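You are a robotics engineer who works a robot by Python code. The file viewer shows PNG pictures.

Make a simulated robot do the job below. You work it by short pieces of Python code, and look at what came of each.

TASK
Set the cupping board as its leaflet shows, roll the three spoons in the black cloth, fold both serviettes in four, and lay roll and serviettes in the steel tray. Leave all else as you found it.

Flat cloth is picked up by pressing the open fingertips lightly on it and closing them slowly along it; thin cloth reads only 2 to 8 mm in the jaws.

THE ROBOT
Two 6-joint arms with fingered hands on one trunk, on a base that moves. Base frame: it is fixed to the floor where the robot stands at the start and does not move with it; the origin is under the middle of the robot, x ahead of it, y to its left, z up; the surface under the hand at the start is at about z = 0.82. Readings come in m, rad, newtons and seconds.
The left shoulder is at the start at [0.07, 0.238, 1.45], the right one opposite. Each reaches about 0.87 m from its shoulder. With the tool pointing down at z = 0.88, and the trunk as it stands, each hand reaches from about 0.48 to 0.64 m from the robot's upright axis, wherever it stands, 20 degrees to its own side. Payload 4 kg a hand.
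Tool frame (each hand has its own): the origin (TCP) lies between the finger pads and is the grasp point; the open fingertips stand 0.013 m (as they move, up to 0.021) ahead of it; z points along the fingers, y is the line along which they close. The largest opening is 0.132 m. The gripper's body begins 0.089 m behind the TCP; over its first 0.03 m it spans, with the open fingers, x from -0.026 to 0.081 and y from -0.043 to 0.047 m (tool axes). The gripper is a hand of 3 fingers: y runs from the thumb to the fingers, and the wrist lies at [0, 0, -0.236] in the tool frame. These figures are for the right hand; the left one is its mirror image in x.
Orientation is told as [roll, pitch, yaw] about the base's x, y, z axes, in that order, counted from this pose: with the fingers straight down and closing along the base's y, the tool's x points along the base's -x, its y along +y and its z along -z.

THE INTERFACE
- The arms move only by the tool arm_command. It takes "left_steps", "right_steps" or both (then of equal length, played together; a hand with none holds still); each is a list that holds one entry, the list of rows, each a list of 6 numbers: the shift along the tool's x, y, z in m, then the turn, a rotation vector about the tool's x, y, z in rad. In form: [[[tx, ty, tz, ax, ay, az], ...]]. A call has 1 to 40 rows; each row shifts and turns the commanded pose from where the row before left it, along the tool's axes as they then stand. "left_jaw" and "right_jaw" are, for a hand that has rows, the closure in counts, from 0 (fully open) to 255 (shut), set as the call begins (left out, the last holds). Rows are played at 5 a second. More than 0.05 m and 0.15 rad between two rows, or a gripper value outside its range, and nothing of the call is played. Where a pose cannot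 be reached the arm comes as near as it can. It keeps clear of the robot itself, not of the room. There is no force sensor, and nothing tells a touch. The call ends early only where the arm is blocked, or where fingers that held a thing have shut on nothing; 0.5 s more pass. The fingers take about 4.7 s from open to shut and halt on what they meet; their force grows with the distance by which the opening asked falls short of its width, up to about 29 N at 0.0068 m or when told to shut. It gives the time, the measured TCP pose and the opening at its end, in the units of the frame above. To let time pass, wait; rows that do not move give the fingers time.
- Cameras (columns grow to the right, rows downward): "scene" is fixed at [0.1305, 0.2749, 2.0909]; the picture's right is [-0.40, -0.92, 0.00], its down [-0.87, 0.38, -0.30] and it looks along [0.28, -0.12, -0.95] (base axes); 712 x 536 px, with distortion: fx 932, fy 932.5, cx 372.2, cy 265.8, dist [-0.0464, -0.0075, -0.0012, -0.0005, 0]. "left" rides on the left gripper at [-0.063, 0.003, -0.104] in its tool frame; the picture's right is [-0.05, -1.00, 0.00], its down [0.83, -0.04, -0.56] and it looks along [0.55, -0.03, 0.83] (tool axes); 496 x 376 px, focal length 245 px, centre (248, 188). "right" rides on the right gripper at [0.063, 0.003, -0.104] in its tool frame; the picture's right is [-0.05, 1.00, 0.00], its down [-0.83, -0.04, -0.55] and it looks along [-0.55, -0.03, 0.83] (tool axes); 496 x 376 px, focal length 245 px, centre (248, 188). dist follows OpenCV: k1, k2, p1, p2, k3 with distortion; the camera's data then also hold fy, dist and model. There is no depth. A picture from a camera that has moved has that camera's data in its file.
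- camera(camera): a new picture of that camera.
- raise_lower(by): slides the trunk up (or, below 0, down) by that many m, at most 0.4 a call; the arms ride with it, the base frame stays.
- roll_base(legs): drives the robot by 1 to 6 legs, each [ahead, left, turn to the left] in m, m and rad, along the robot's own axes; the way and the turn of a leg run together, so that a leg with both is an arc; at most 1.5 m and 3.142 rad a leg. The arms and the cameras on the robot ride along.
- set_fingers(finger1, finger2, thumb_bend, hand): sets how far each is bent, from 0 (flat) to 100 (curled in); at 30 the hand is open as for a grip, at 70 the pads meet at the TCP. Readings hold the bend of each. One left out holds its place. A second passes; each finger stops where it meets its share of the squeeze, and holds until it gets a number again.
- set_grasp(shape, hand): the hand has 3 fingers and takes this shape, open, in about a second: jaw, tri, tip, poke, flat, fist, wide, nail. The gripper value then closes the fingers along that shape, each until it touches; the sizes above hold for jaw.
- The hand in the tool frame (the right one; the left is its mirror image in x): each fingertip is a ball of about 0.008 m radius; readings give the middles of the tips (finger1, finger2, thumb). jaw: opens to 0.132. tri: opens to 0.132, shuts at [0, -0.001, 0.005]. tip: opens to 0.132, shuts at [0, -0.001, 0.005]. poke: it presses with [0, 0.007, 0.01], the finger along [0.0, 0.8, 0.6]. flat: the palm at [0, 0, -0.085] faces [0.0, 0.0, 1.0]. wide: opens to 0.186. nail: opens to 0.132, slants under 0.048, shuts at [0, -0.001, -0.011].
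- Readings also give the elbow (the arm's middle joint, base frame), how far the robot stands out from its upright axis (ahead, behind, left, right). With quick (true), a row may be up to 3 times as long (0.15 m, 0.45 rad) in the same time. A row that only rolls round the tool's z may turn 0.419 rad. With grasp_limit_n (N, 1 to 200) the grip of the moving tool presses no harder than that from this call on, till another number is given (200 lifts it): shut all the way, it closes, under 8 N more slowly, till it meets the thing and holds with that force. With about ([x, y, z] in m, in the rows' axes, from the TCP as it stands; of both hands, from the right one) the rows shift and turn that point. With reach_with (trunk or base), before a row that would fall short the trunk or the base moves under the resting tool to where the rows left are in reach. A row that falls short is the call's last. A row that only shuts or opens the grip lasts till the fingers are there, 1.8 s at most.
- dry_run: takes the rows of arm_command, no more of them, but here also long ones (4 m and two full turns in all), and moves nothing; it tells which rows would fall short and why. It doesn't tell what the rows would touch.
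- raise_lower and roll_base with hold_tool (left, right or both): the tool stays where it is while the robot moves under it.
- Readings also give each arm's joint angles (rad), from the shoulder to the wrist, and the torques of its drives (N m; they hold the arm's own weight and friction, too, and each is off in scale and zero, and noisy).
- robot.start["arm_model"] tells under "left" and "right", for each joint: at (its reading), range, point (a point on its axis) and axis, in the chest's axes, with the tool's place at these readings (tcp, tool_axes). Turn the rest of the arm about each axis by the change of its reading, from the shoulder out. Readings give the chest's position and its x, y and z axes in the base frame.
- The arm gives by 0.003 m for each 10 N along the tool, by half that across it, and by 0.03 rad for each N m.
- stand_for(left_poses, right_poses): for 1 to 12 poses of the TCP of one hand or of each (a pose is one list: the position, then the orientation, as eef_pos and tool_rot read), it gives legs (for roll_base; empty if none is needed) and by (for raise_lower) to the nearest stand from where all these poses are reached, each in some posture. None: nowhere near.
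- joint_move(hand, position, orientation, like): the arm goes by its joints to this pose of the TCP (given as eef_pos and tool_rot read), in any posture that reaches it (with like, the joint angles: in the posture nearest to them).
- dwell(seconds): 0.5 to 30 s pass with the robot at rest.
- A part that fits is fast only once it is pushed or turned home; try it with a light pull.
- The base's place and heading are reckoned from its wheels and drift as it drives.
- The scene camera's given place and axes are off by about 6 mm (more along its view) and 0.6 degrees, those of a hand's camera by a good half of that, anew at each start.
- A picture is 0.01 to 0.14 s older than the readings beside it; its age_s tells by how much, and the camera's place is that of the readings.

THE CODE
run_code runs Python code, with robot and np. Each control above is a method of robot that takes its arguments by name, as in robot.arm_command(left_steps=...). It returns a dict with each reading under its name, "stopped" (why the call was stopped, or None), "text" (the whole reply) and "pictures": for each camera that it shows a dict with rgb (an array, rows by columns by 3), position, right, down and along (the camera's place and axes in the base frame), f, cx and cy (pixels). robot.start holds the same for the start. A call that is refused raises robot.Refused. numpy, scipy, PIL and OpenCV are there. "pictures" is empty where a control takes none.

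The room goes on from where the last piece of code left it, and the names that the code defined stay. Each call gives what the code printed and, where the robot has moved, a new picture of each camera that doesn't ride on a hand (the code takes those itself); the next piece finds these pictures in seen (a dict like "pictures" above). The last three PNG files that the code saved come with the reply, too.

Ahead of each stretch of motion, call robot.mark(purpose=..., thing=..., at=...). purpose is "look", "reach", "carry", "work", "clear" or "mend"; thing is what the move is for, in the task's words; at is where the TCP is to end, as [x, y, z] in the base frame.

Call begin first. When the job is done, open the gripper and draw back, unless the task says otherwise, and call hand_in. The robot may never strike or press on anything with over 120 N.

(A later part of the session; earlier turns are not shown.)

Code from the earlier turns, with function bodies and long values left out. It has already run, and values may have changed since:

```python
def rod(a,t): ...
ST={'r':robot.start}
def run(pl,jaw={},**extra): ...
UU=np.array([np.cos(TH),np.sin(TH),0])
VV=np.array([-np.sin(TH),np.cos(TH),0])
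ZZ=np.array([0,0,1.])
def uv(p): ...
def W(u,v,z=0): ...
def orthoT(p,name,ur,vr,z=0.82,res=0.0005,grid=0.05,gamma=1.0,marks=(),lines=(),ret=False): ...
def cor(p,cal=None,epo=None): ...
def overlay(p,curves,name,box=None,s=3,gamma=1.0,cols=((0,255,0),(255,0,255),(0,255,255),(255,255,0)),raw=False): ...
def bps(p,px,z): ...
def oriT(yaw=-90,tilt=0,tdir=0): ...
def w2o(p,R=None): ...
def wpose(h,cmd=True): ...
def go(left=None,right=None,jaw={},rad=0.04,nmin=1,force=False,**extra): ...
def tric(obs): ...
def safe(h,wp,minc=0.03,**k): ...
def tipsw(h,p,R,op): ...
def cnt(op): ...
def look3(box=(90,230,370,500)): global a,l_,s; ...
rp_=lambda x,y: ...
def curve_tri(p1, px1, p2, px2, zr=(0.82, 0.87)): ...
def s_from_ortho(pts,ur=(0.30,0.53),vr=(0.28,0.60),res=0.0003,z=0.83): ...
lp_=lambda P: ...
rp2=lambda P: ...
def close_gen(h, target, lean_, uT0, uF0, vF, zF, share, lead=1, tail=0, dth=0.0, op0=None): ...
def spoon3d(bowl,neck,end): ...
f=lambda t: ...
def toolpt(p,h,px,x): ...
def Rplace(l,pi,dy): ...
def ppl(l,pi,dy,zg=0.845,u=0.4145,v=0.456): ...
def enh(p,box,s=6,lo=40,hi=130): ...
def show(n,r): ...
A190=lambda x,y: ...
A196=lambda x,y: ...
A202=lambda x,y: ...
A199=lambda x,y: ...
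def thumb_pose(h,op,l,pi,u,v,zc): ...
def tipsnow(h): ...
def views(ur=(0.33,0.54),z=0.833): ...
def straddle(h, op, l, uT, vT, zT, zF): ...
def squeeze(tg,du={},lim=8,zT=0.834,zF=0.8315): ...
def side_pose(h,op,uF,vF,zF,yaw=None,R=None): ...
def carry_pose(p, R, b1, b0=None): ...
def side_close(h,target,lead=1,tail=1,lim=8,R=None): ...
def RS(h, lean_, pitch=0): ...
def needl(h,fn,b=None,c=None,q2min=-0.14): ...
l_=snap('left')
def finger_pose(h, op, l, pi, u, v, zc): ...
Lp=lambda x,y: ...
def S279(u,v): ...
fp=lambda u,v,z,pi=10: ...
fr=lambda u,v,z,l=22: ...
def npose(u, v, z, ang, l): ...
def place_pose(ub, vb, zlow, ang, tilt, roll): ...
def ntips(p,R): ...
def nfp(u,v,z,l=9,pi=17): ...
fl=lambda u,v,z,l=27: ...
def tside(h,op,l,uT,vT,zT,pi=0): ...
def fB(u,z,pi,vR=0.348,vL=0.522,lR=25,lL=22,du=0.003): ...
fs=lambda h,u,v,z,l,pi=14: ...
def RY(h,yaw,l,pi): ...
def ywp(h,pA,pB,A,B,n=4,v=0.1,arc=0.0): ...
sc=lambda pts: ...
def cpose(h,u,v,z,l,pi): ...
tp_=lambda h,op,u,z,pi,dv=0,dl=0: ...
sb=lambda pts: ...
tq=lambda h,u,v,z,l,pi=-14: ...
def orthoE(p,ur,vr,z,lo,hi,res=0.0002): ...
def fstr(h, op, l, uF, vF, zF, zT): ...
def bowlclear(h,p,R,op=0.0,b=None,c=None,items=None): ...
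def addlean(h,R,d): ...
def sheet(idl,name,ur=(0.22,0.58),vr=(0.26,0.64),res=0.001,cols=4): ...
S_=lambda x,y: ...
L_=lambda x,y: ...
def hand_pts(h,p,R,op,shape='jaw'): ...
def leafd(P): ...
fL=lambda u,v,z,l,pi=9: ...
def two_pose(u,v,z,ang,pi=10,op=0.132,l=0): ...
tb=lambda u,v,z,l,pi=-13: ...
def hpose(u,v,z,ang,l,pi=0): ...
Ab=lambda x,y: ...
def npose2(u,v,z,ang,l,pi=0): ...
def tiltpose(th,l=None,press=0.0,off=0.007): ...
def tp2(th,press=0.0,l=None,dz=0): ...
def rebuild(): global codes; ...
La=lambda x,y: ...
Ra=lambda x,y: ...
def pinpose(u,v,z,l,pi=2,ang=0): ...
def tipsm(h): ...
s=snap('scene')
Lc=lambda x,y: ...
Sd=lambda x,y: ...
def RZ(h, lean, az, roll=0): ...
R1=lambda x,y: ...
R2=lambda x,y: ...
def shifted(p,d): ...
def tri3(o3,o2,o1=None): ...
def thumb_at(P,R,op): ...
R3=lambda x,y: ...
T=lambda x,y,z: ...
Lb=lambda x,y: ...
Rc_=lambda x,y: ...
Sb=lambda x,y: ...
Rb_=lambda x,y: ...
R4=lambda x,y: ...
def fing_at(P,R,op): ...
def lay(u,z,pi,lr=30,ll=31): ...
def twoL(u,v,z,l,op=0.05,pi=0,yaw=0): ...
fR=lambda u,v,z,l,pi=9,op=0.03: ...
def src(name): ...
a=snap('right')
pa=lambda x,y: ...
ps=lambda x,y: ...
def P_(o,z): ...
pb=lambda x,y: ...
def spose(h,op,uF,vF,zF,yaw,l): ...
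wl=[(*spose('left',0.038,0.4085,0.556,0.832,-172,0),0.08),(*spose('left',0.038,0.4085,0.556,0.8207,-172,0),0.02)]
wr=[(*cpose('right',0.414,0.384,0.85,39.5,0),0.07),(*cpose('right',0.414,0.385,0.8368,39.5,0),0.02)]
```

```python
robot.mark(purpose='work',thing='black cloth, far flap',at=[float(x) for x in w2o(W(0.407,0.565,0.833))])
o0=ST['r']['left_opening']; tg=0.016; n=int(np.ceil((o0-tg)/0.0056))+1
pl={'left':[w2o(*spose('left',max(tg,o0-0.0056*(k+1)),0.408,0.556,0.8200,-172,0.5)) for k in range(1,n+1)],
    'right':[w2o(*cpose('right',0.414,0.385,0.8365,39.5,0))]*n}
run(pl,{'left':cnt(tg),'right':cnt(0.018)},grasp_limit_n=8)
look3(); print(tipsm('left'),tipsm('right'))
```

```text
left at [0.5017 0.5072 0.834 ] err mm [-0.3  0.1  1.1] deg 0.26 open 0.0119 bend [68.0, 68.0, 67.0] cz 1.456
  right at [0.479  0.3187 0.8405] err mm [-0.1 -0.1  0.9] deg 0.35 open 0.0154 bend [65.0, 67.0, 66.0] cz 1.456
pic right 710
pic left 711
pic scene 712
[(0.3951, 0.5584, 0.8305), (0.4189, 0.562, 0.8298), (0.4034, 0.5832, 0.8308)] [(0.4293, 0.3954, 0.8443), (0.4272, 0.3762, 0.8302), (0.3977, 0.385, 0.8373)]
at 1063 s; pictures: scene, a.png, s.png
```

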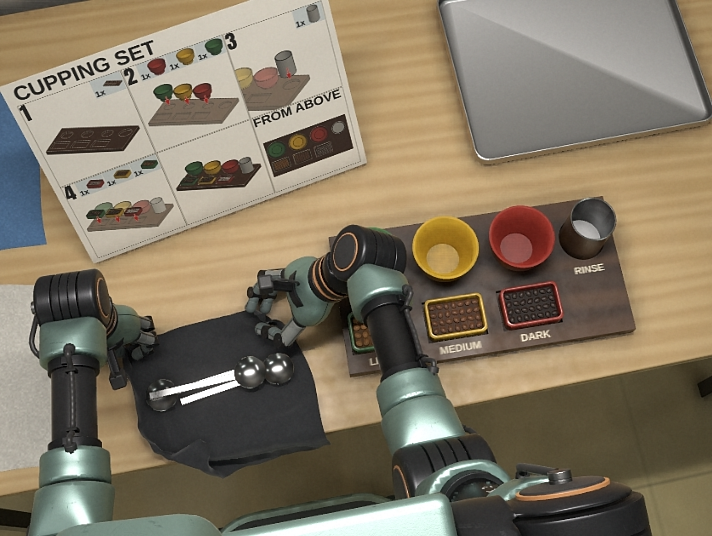

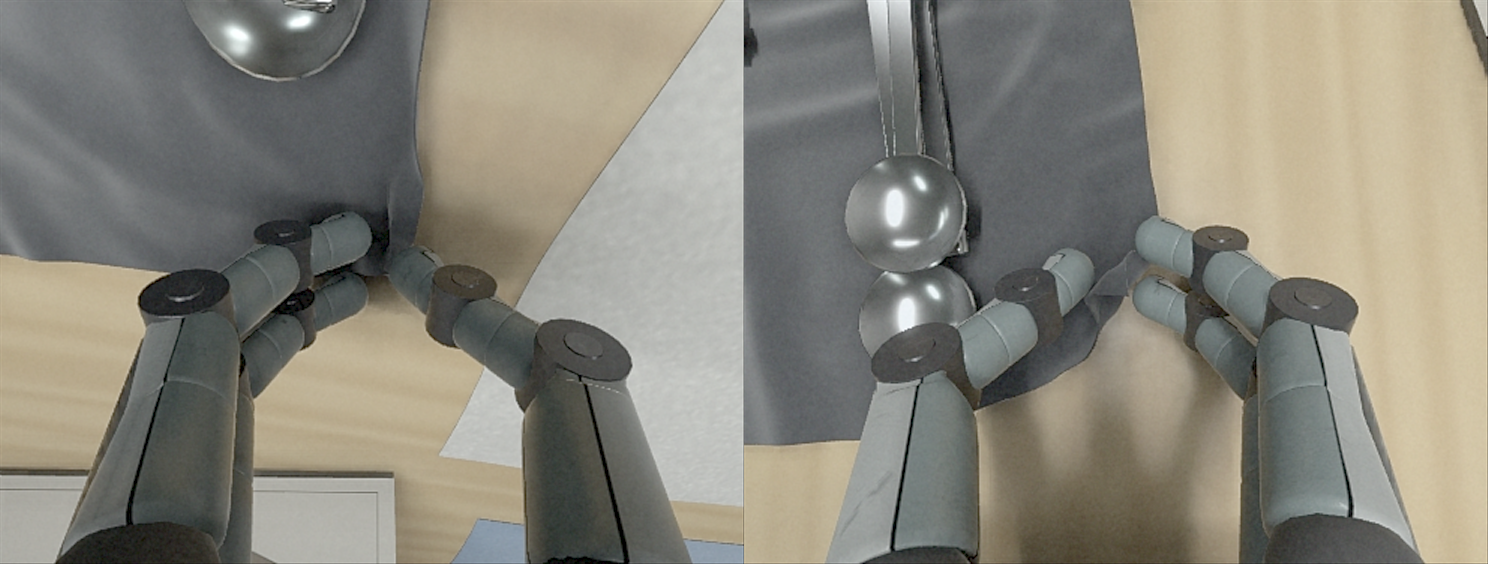

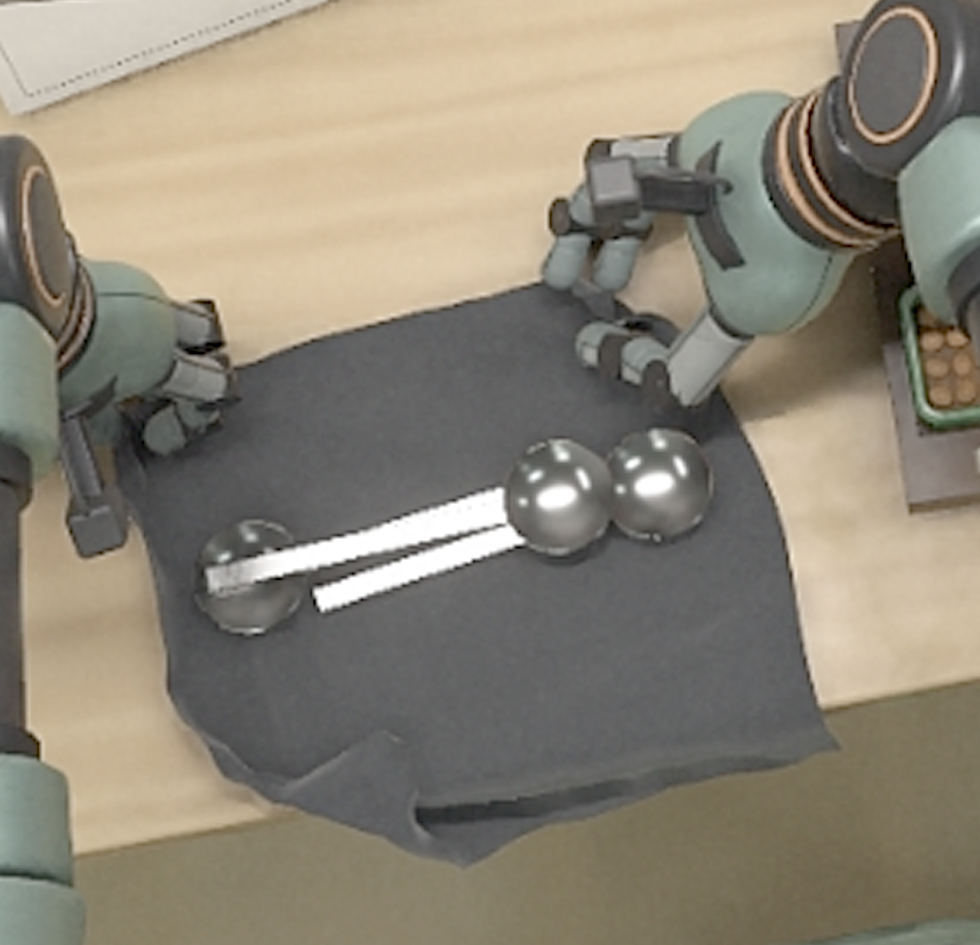

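```python
o0=ST['r']['left_opening']; n=int(np.ceil(o0/0.0056))+2
pl={'left':[w2o(*spose('left',max(0,o0-0.0056*k),0.4075,0.558,0.8192,-172,min(2.0,0.5+0.5*k))) for k in range(1,n+1)],
    'right':[w2o(*cpose('right',0.413,0.385,0.8368,39.5,0))]*n}
run(pl,{'left':255,'right':255},grasp_limit_n=8)
look3(); print(tipsm('left'),tipsm('right'))
```

```text
left at [0.5016 0.5014 0.833 ] err mm [-0.   0.2  1.1] deg 0.26 open 0.0037 bend [71.0, 72.0, 71.0] cz 1.456
  right at [0.4777 0.3182 0.8399] err mm [-0.4 -0.8  0. ] deg 0.33 open 0.0048 bend [71.0, 71.0, 71.0] cz 1.456
pic right 713
pic left 714
pic scene 715
[(0.3949, 0.5581, 0.8294), (0.4191, 0.5623, 0.8301), (0.405, 0.5714, 0.8309)] [(0.4192, 0.3935, 0.845), (0.4198, 0.3745, 0.8302), (0.4078, 0.3823, 0.8396)]
at 1065 s; pictures: scene, a.png, s.png
```

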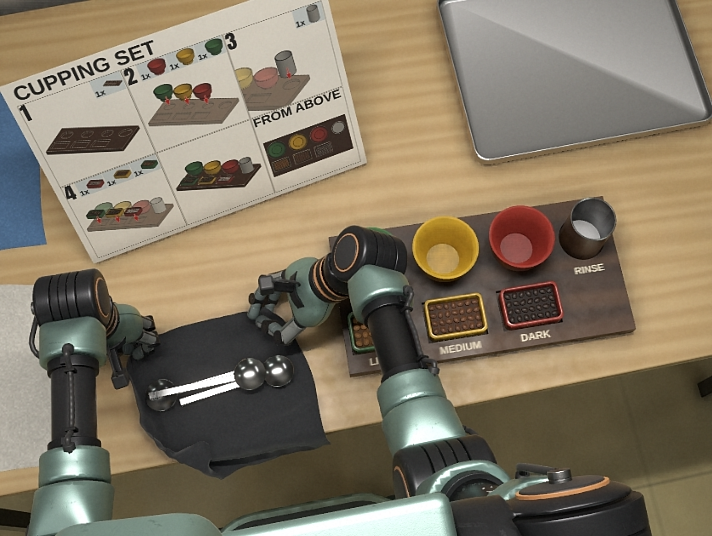

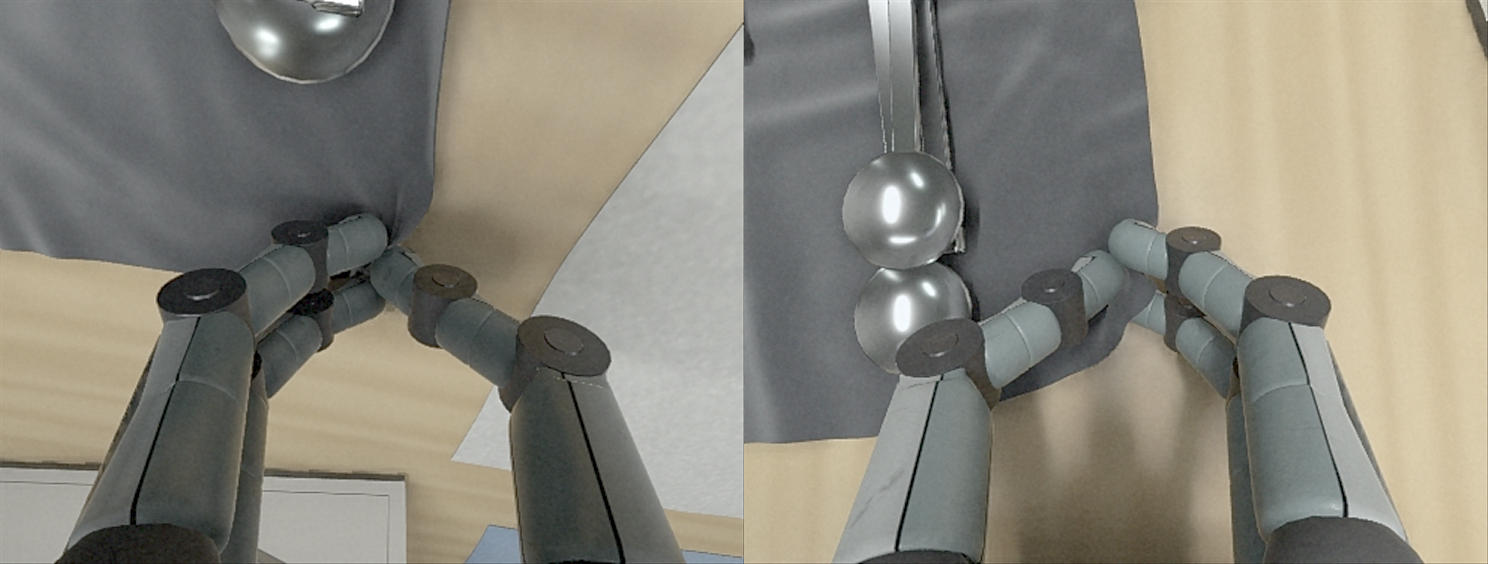

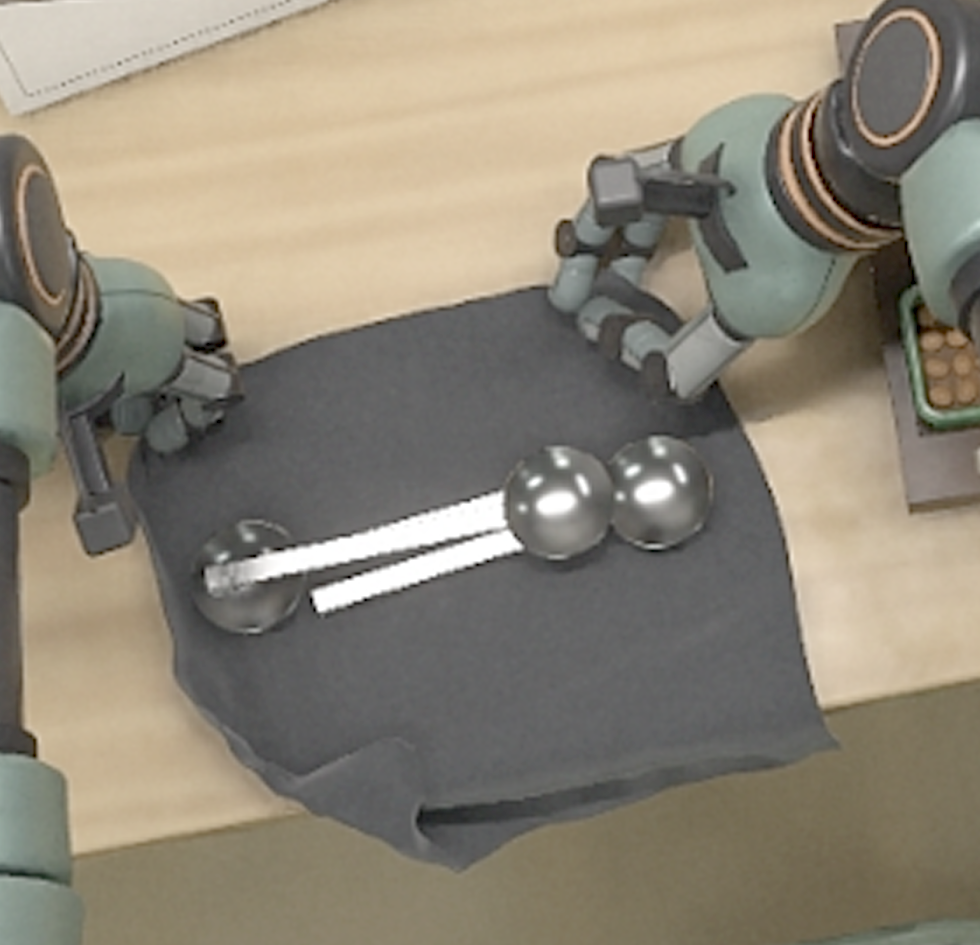

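```python
def lp(u,v,z,l,pi=0,yaw=-172):
    R=rod(VV,np.radians(pi))@oriT(yaw,l,-90); return W(u,v,z)-0.004*R[:,2],R
print(uv(wpose('left')[0]+0.004*wpose('left')[1][:,2]))
wl=[(*lp(0.412,0.5665,0.832,2.5),0.025),(*lp(0.486,0.570,0.833,2.5),0.035)]
wr=[(*cpose('right',0.420,0.385,0.840,39.5,0),0.025),(*cpose('right',0.500,0.388,0.841,40.5,0),0.0378)]
safe('left',wl,op=0.004,rad=0.004); safe('right',wr,op=0.004,rad=0.004)
print([bowlclear('right',*cpose('right',u,0.386,0.84,40,0),0.004) for u in (0.42,0.45,0.47,0.5)])
robot.mark(purpose='work',thing='black cloth (draw its near edge onto the table)',at=[float(x) for x in w2o(wr[-1][0])])
go(left=wl,right=wr,rad=0.004)
look3(); print(tipsm('left'),tipsm('right'))
```

```text
[0.4064 0.566 ]
left rows 13 margin 0.03 leaflet (0.039, 'f1', [0.486, 0.57])
right rows 13 margin 0.03 leaflet (0.029, 'f1', [0.5, 0.385])
Traceback (most recent call last):
  File "code497", line 6, in <module>
    safe('left',wl,op=0.004,rad=0.004); safe('right',wr,op=0.004,rad=0.004)
                                        ~~~~^^^^^^^^^^^^^^^^^^^^^^^^^^^^^^^
  File "code90", line 21, in safe
    print(h,'rows',len(seq),'margin %.2f'%mg,'leaflet',min(cl)); assert min(cl)[0]>=minc and mg>0
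                                                                        ^^^^^^^^^^^^^^^^^^^^^^^^^
AssertionError
at 1065 s; pictures: none, as the robot has not moved
```

```python
print([bowlclear('right',*cpose('right',u,0.386,0.84,40,0),0.004) for u in (0.42,0.45,0.47,0.5)])
robot.mark(purpose='work',thing='black cloth (draw its near edge onto the table)',at=[float(x) for x in w2o(wr[-1][0])])
go(left=wl,right=wr,rad=0.004)
look3(); print(tipsm('left'),tipsm('right'))
```

```text
[(0.016, 'hand'), (0.011, 'hand'), (0.012, 'hand'), (0.019, 'hand')]
  left at [0.581  0.4915 0.837 ] err mm [ 0.2 -0.7  0. ] deg 0.17 open 0.0007 bend [71.0, 72.0, 72.0] cz 1.4559
  right at [0.5646 0.3074 0.8442] err mm [ 0.2 -0.3  0.2] deg 0.24 open 0.0 bend [71.0, 71.0, 70.0] cz 1.4559
pic right 716
pic left 717
pic scene 718
[(0.4748, 0.5613, 0.8335), (0.4987, 0.5677, 0.8347), (0.4851, 0.5749, 0.8348)] [(0.5061, 0.3967, 0.8484), (0.5075, 0.3787, 0.8341), (0.4941, 0.3871, 0.8416)]
at 1070 s; pictures: scene, a.png, s.png
```

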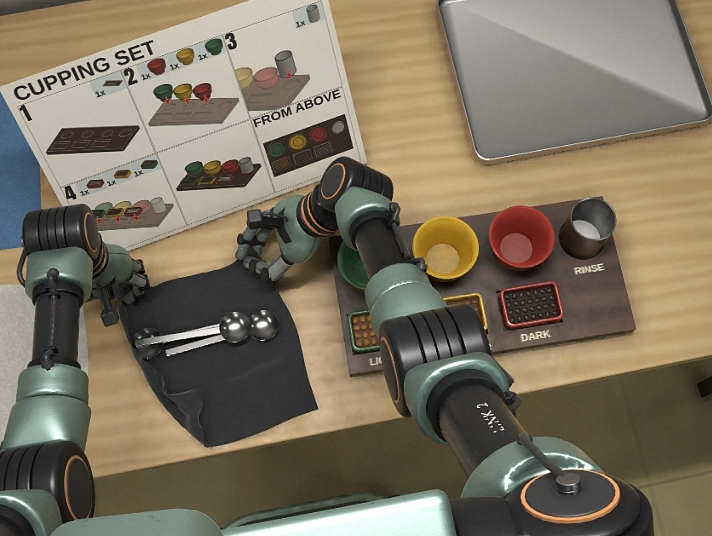

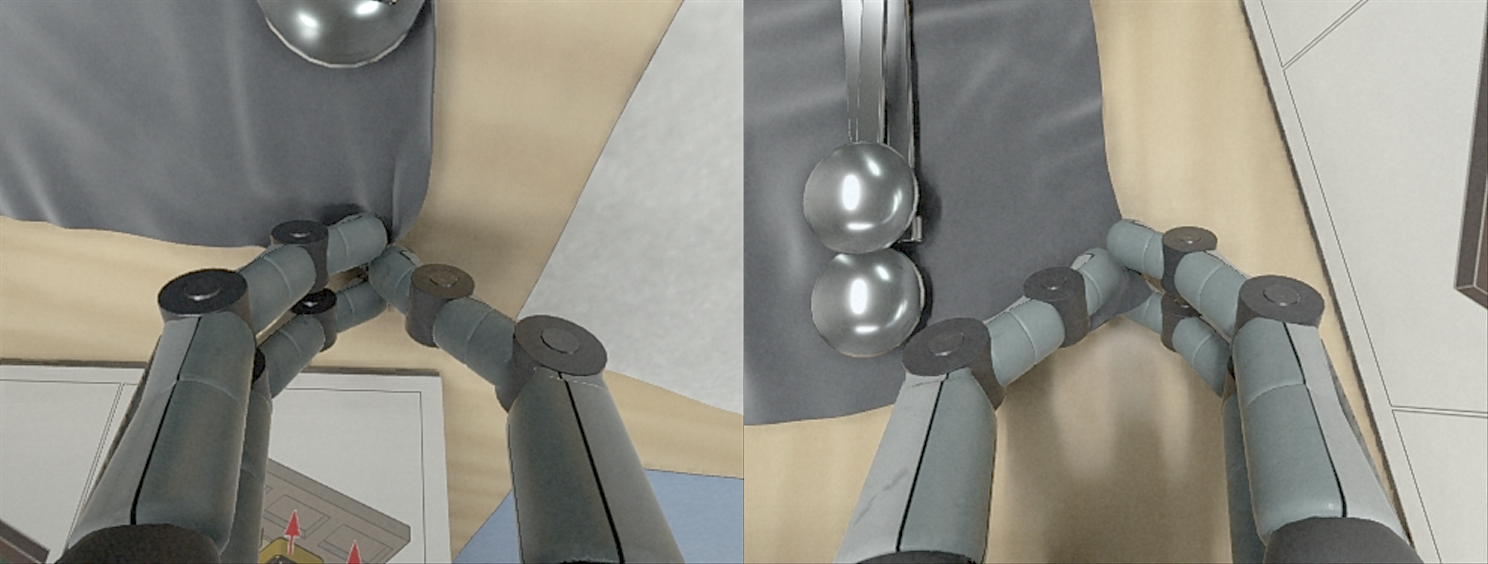

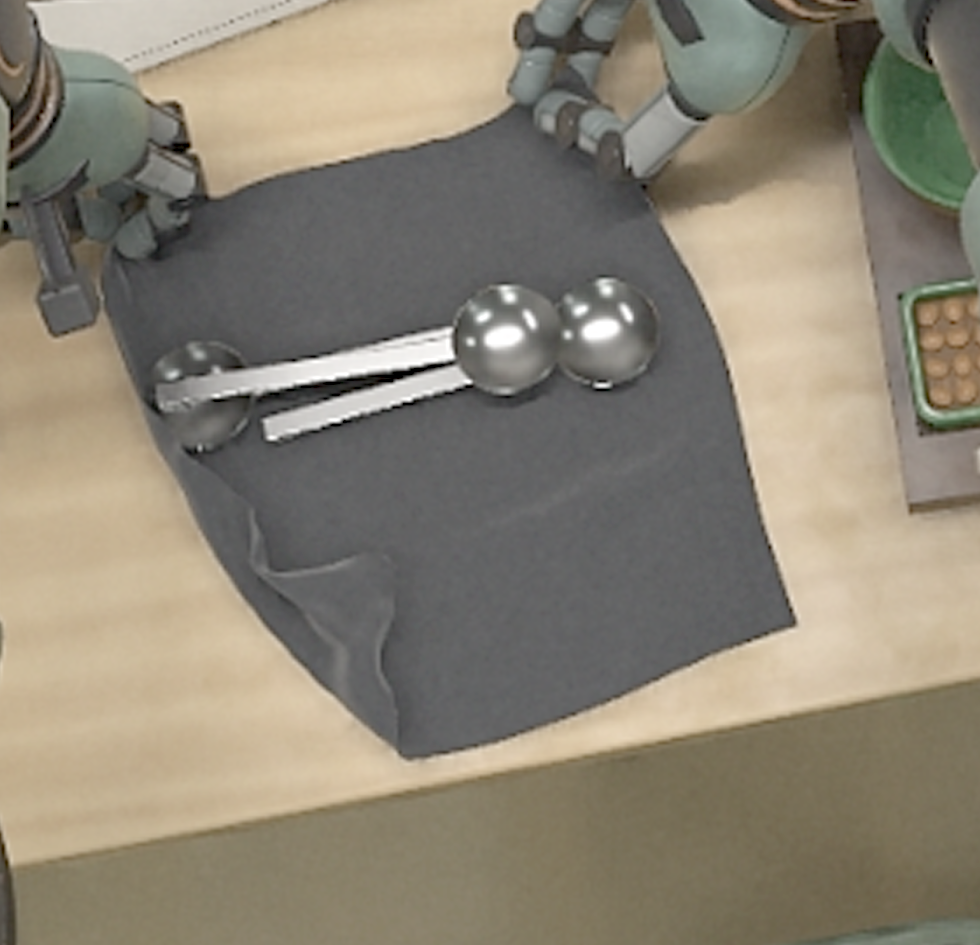

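```python
orthoT(cor(s),'s.png',(0.24,0.53),(0.28,0.64),z=0.825,res=0.0003,grid=0.01,gamma=0.45)
print('s3',P_(Sb(200,396),0.8305),'s1',P_(Sb(507,340),0.840),'s2',P_(Sb(605,332),0.8305),'s2tip',P_(Sb(265,432),0.8305),'s1tip',P_(Sb(160,397),0.84),'NR',P_(Sb(796,625),0.8205))
print('s1',P_(Ra(861,198),0.840),'s2',P_(Ra(866,303),0.8305))
```

```text
s3 [0.4117 0.5425] s1 [0.4088 0.4188] s2 [0.4073 0.381 ] s2tip [0.3925 0.519 ] s1tip [0.4117 0.5562] NR [0.2797 0.3269]
s1 [0.4084 0.42  ] s2 [0.4049 0.3817]
at 1070 s; pictures: s.png
```

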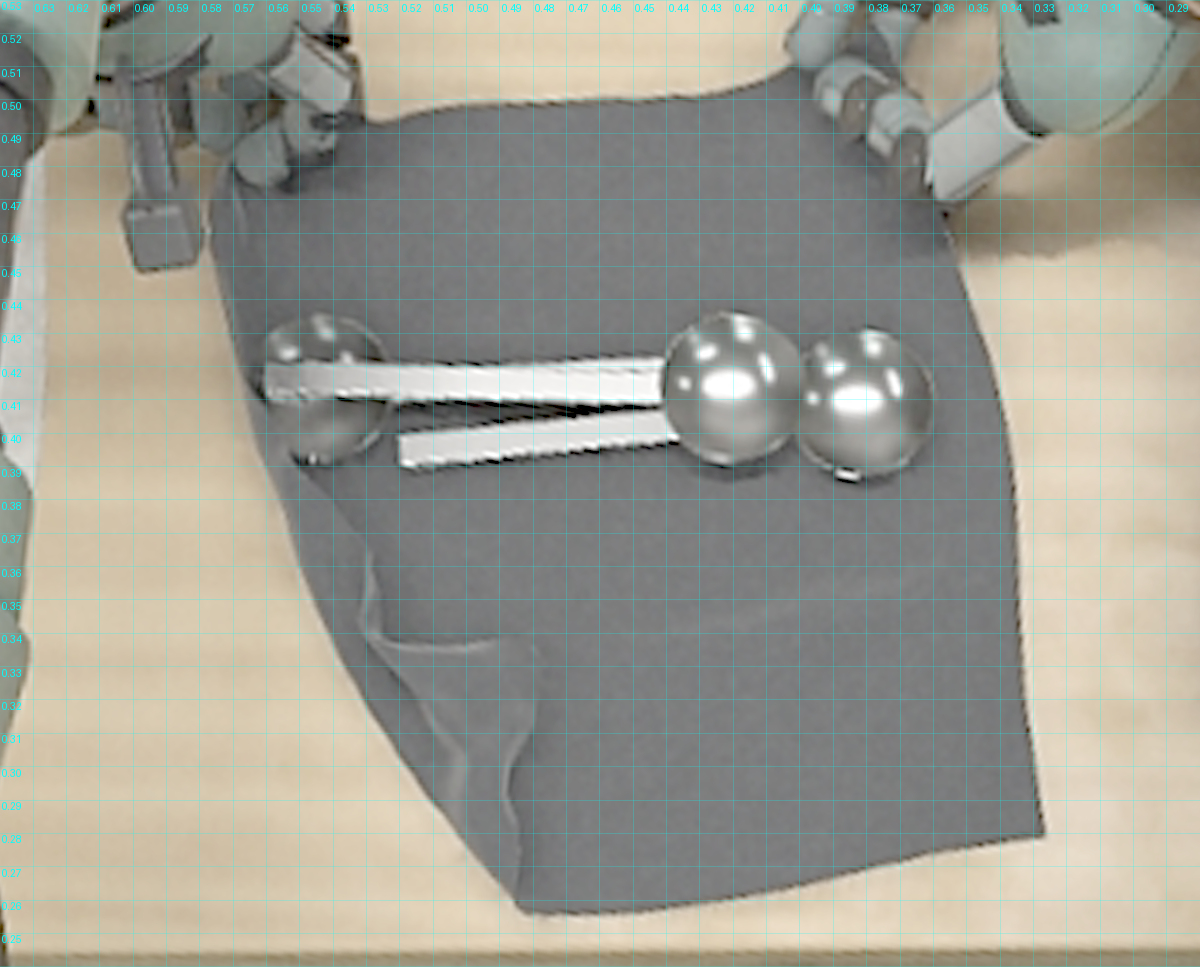

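```python
KL=[(0.474,0.568,0.853,4,-4),(0.455,0.565,0.867,5,-14),(0.430,0.560,0.873,7,-26),(0.405,0.556,0.866,10,-37),(0.392,0.554,0.853,11,-44)]
KR=[(0.488,0.383,0.864,40,-3),(0.464,0.377,0.881,39,-9),(0.432,0.370,0.886,38,-16),(0.402,0.365,0.874,37,-23),(0.385,0.362,0.856,37,-28)]
def sync(wl,wr,T):
    # give both hands the same time for each leg
    out=[]
    for h,wp in (('left',wl),('right',wr)):
        p=wpose(h)[0]; o=[]
        for (q,R),t in zip(wp,T): o.append((q,R,max(np.linalg.norm(q-p),1e-3)/t)); p=q
        out.append(o)
    return out
wl,wr=sync([lp(*k) for k in KL],[cpose('right',*k) for k in KR],[0.7,0.7,0.8,0.8,0.7])
safe('left',wl,op=0.004,rad=0.008); safe('right',wr,minc=0.02,op=0.004,rad=0.008)
robot.mark(purpose='work',thing='black cloth, far flap over the spoons',at=[float(x) for x in w2o(wr[-1][0])])
go(left=wl,right=wr,rad=0.008)
look3(); print(tipsm('left'),tipsm('right'))
```

```text
left rows 19 margin 0.02 leaflet (0.044, 'f1', [0.483, 0.57])
right rows 19 margin 0.02 leaflet (0.036, 'f1', [0.497, 0.384])
  left at [0.4829 0.4919 0.8562] err mm [ 0.  -1.   0.4] deg 0.13 open 0.0007 bend [71.0, 72.0, 72.0] cz 1.4559
  right at [0.445  0.3008 0.8585] err mm [-0.3 -0.5 -0.3] deg 0.29 open 0.0 bend [71.0, 71.0, 70.0] cz 1.4559
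pic right 719
pic left 720
pic scene 721
[(0.3828, 0.5453, 0.8465), (0.3997, 0.5517, 0.8634), (0.3907, 0.5588, 0.8532)] [(0.3869, 0.3709, 0.8643), (0.3942, 0.352, 0.8533), (0.3792, 0.3608, 0.8533)]
at 1075 s; pictures: scene, a.png, s.png
```

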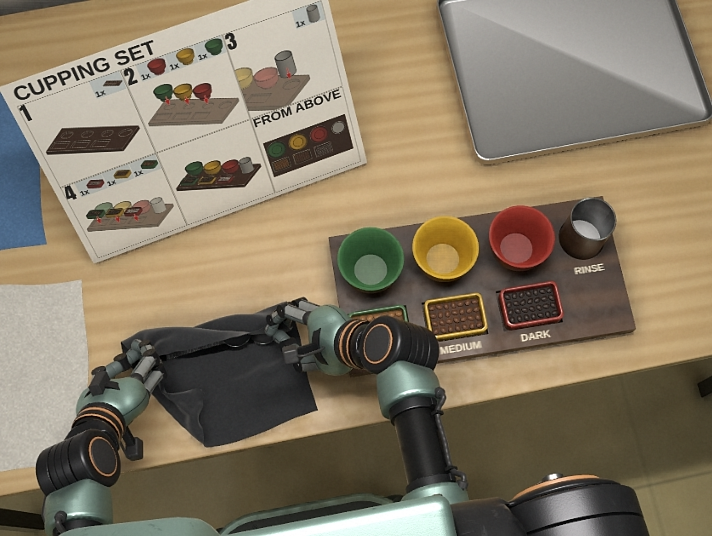

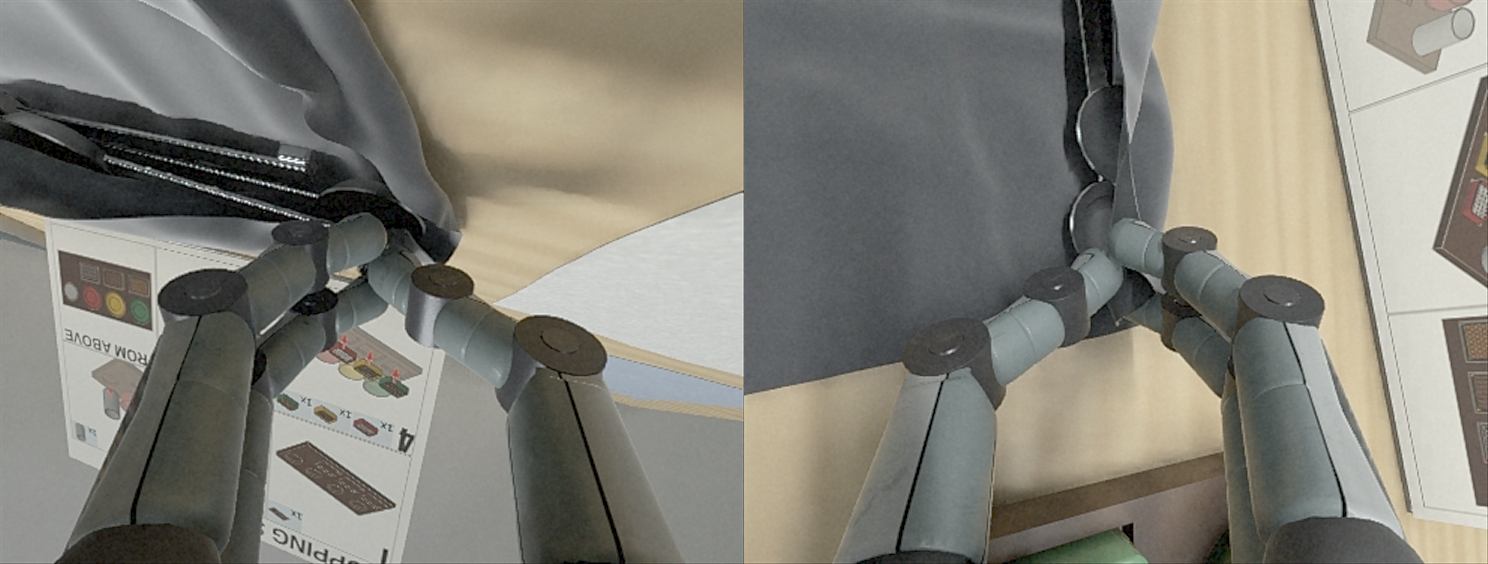

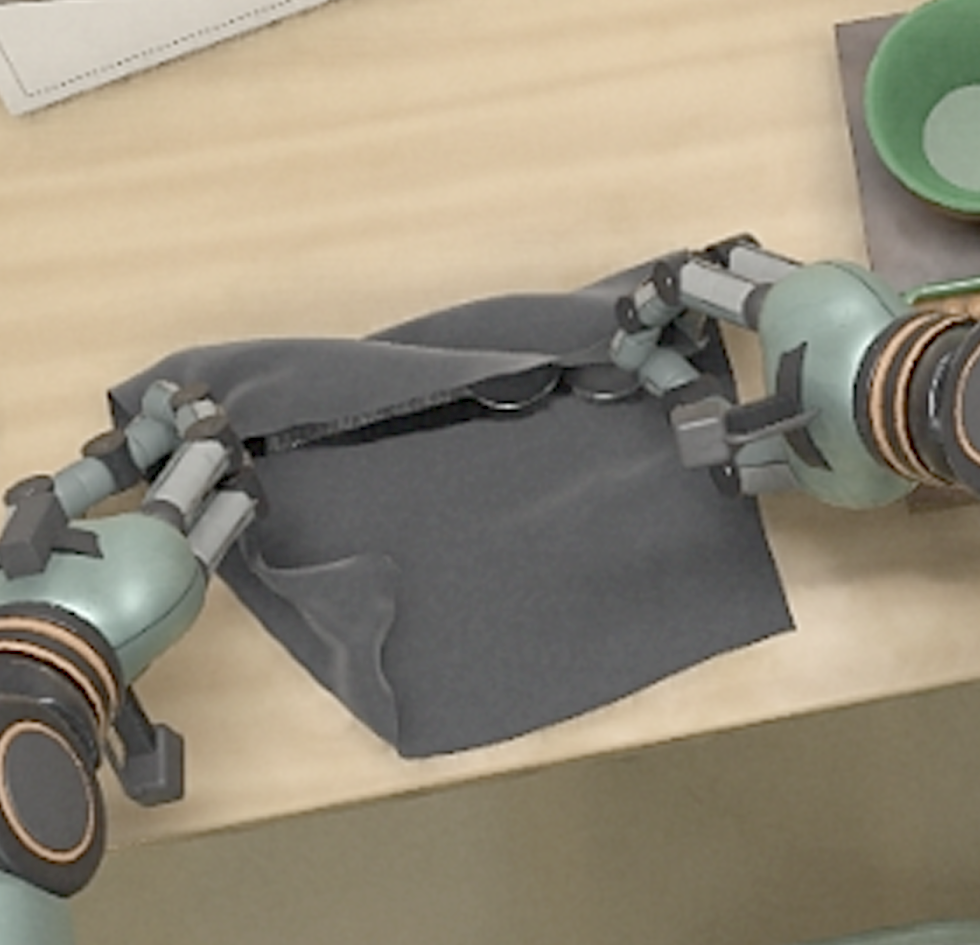

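```python
orthoT(cor(s),'s.png',(0.32,0.47),(0.30,0.62),z=0.845,res=0.00025,grid=0.01,gamma=0.45)
overlay(l_,[],'a.png',box=(0,20,330,220),s=4.5,gamma=0.45); overlay(a,[],'b.png',box=(180,0,330,250),s=4.5,gamma=0.45)
```

```text
at 1075 s; pictures: s.png, a.png, b.png
```

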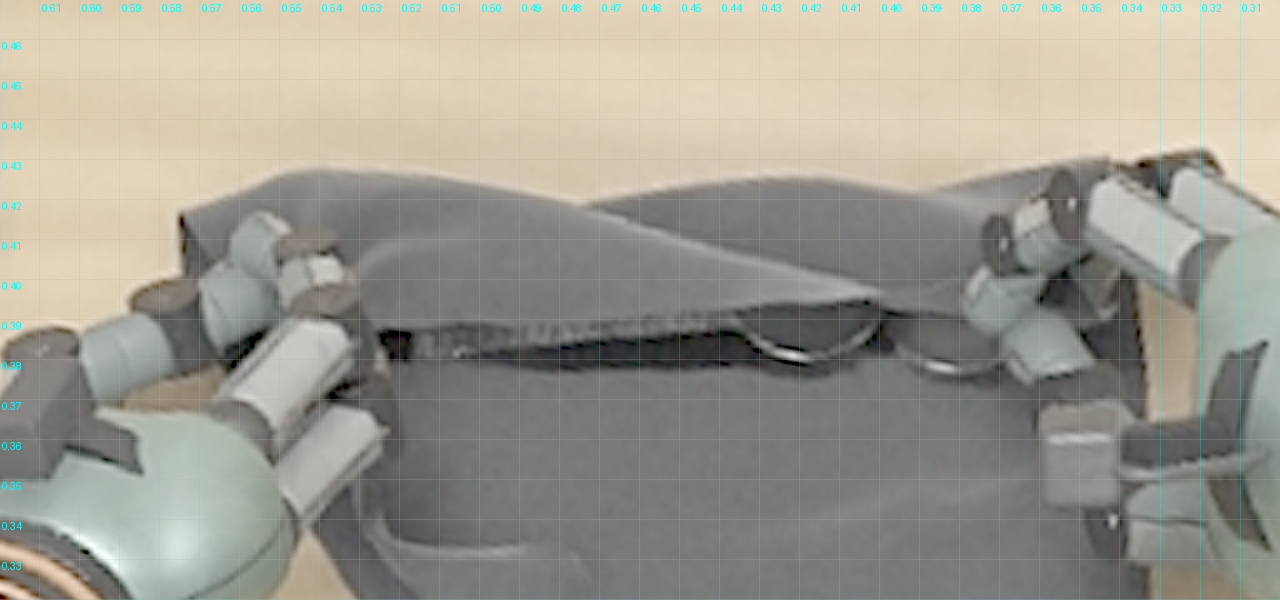

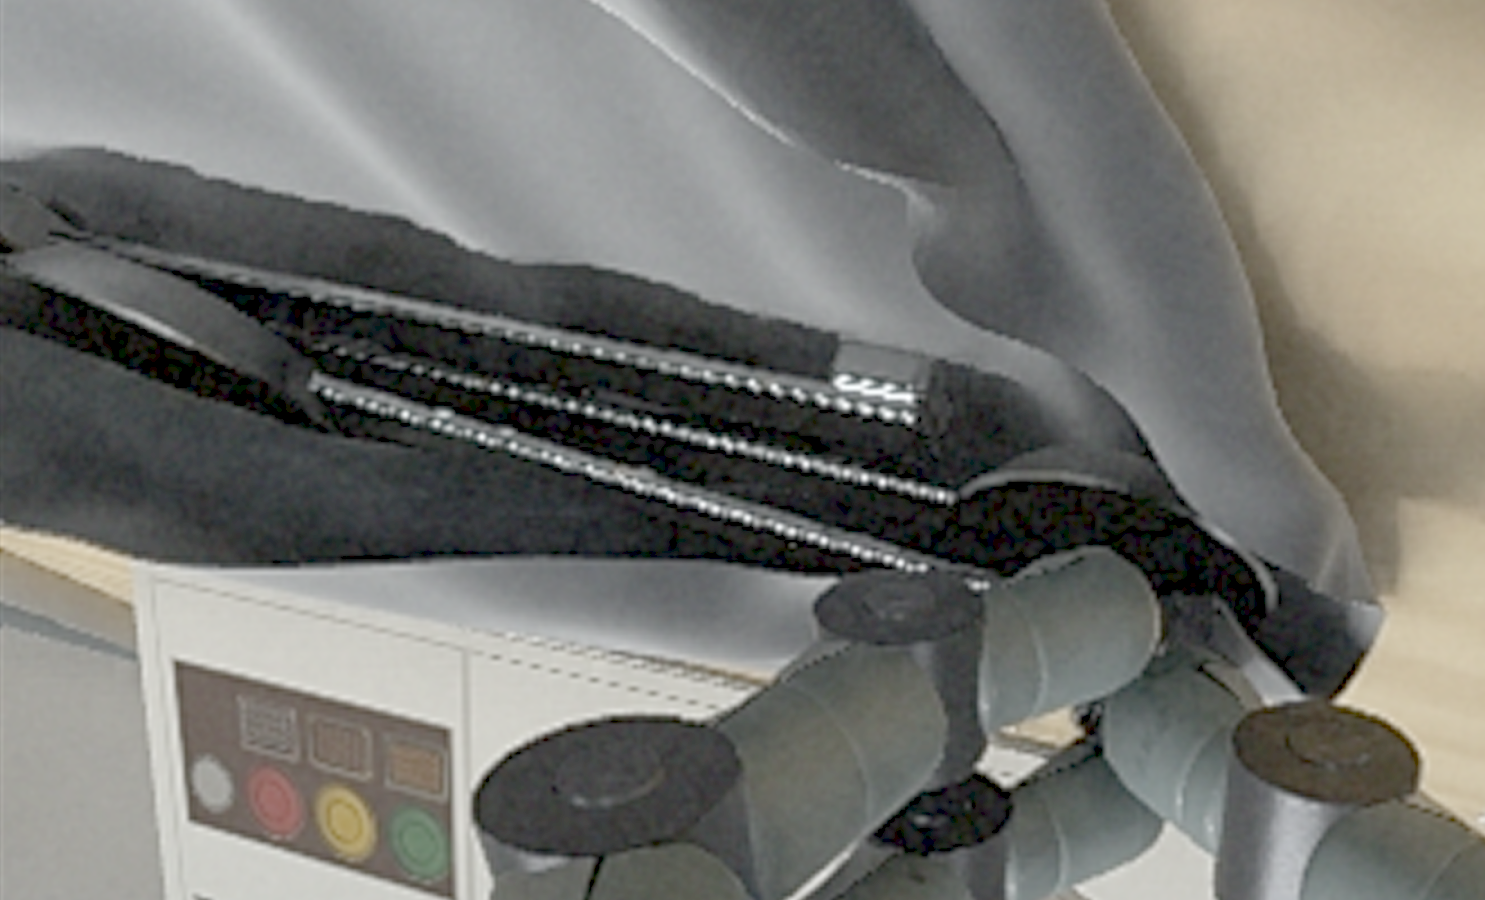

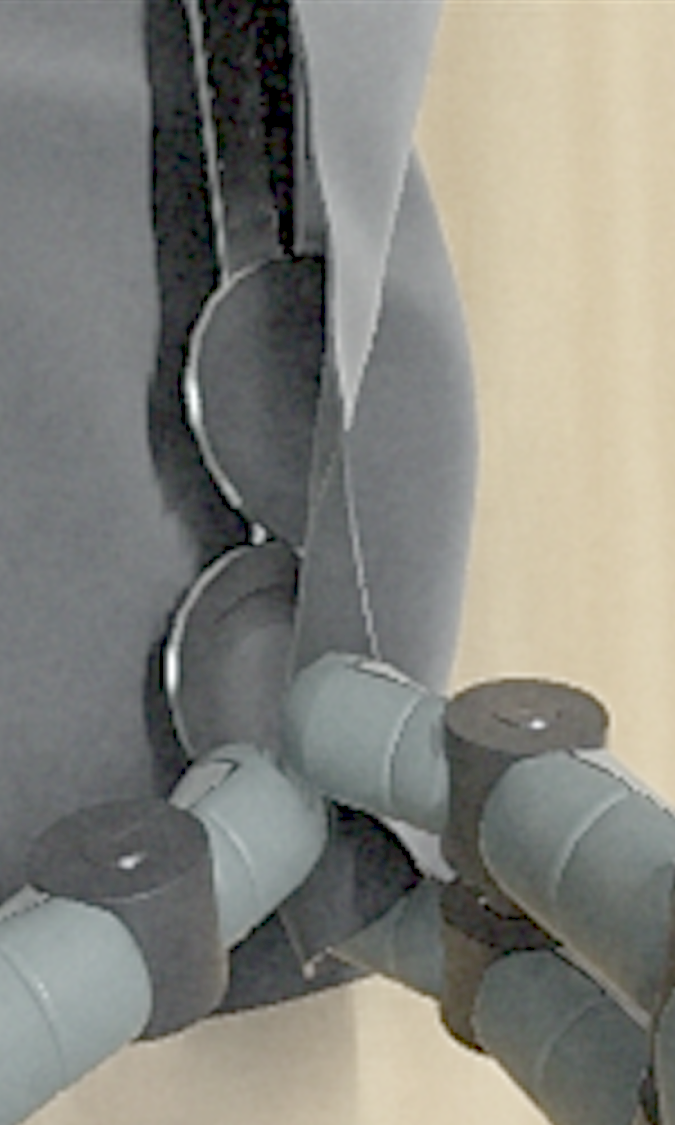

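```python
wl,wr=sync([lp(0.384,0.553,0.847,12,-46)],[cpose('right',0.376,0.361,0.846,37,-28)],[0.7])
go(left=wl,right=wr)
robot.mark(purpose='clear',thing='black cloth, far flap',at=[float(x) for x in w2o(wr[-1][0])])
wl,wr=sync([lp(0.378,0.555,0.848,12,-46)],[cpose('right',0.368,0.359,0.849,37,-24)],[1.0])
go(left=wl,right=wr,jaw={'left':cnt(0.024),'right':cnt(0.022)},nmin=5)
look3(); print(tipsm('left'),tipsm('right'))
```

```text
left at [0.4747 0.4928 0.85  ] err mm [-0.  -0.5  0.3] deg 0.22 open 0.0007 bend [71.0, 72.0, 72.0] cz 1.4559
  right at [0.436  0.301  0.8487] err mm [-0.2 -0.7 -0.1] deg 0.22 open 0.0 bend [71.0, 71.0, 70.0] cz 1.4559
  left at [0.4693 0.4958 0.8516] err mm [ 0.2 -0.4  0.9] deg 0.22 open 0.0235 bend [63.0, 63.0, 63.0] cz 1.4559
  right at [0.4285 0.3011 0.8525] err mm [0.3 0.1 0.6] deg 0.06 open 0.0216 bend [63.0, 63.0, 63.0] cz 1.4559
pic right 722
pic left 723
pic scene 724
[(0.3701, 0.5331, 0.8448), (0.3863, 0.5366, 0.8615), (0.3792, 0.5749, 0.8437)] [(0.3833, 0.3699, 0.8622), (0.3892, 0.3504, 0.8499), (0.3503, 0.3595, 0.8416)]
at 1078 s; pictures: scene, a.png, s.png
```

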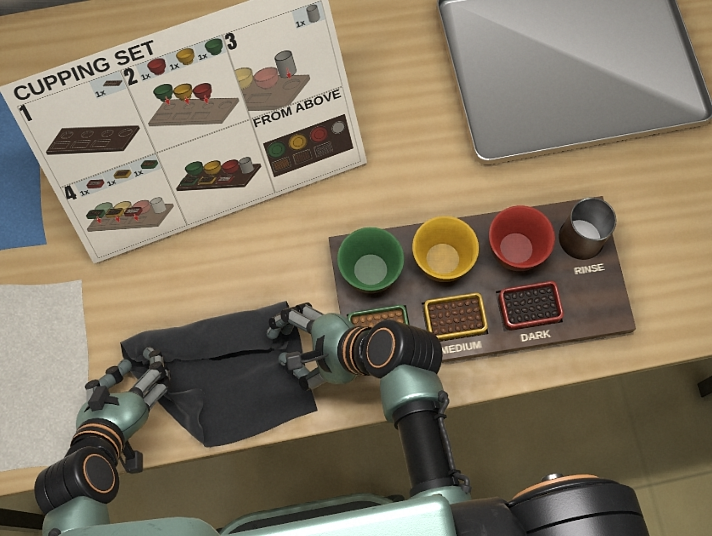

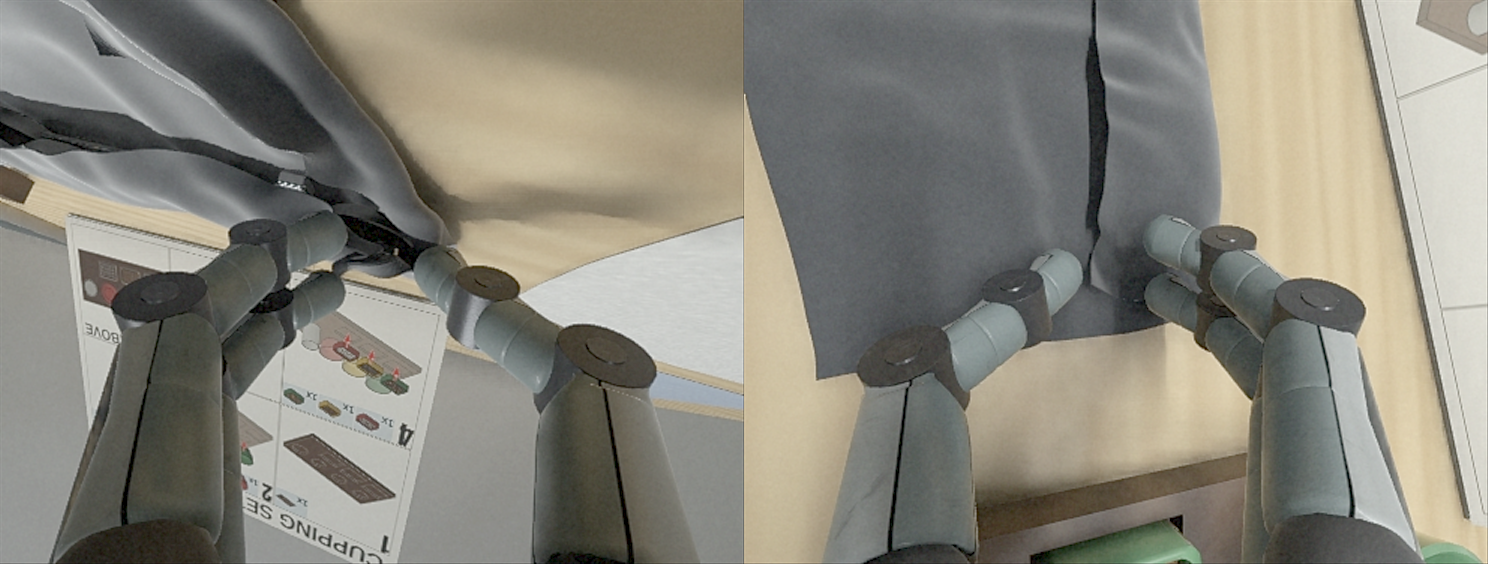

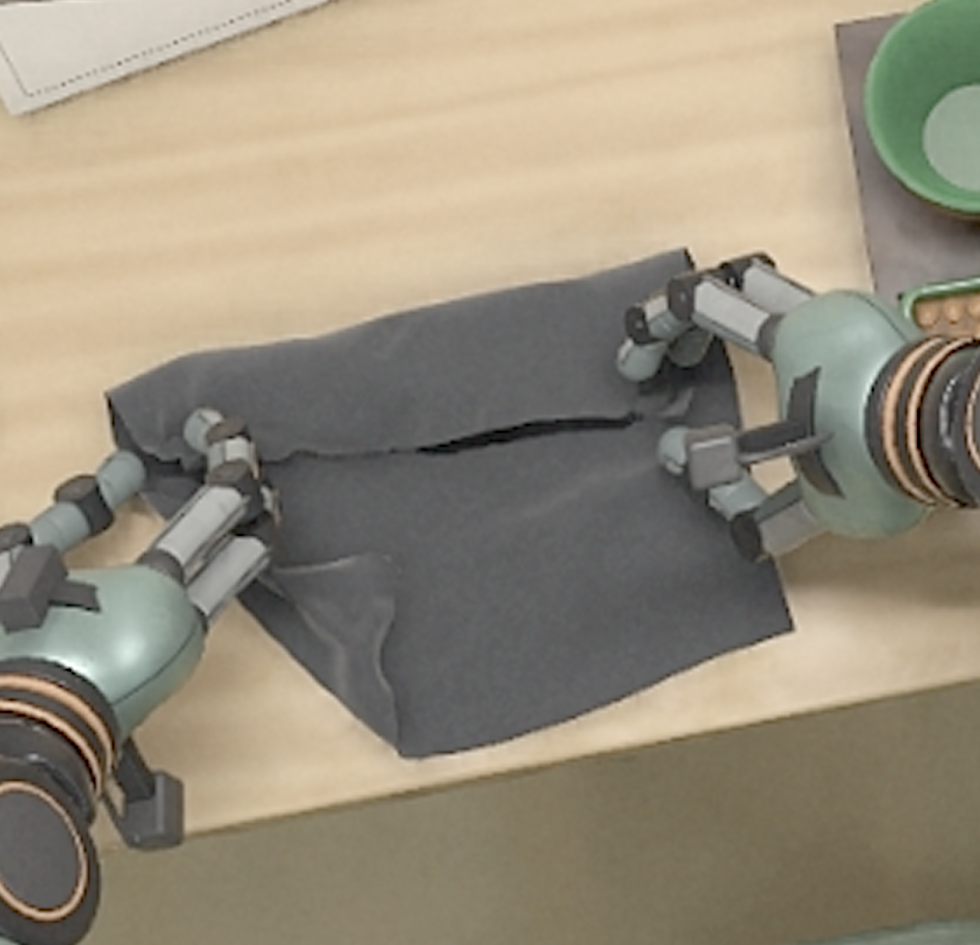

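```python
print(needl('left',lambda l:cpose('left',0.33,0.49,0.84,l,0)), needl('right',lambda l:cpose('right',0.29,0.335,0.88,l,0)))
p0,R0_=wpose('left'); p1=p0+0.022*ZZ-0.006*UU
wl=[(p1,lp(0,0,0,12,-40)[1],0.07)]+ywp('left',p1,W(0.33,0.51,0.895),(-172,12,-40),(-90,29,0),n=4,v=0.1)
wr=[(*cpose('right',0.362,0.355,0.875,37,-18),0.06),(*cpose('right',0.30,0.335,0.89,32,0),0.1)]
safe('left',wl,op=0.03,rad=0.015); safe('right',wr,op=0.03,rad=0.015)
robot.mark(purpose='reach',thing='black cloth, near-left corner',at=[float(x) for x in w2o(W(0.33,0.49,0.84))])
go(left=wl,right=wr,jaw={'left':cnt(0.036),'right':cnt(0.038)},rad=0.015)
look3(); orthoT(cor(s),'b.png',(0.24,0.47),(0.29,0.62),z=0.83,res=0.00025,grid=0.01,gamma=0.45)
```

```text
24.5 33.5
left rows 18 margin 0.06 leaflet (0.159, 'f2', [0.373, 0.556])
right rows 7 margin 0.02 leaflet (0.182, 'f1', [0.365, 0.355])
  left at [0.4171 0.4574 0.8956] err mm [ 0.  -1.   0.6] deg 0.11 open 0.037 bend [59.0, 59.0, 58.0] cz 1.4559
  right at [0.3587 0.2878 0.8931] err mm [ 0.2 -0.8 -0.3] deg 0.25 open 0.037 bend [59.0, 59.0, 59.0] cz 1.4559
pic right 725
pic left 726
pic scene 727
at 1082 s; pictures: scene, a.png, s.png, b.png
```

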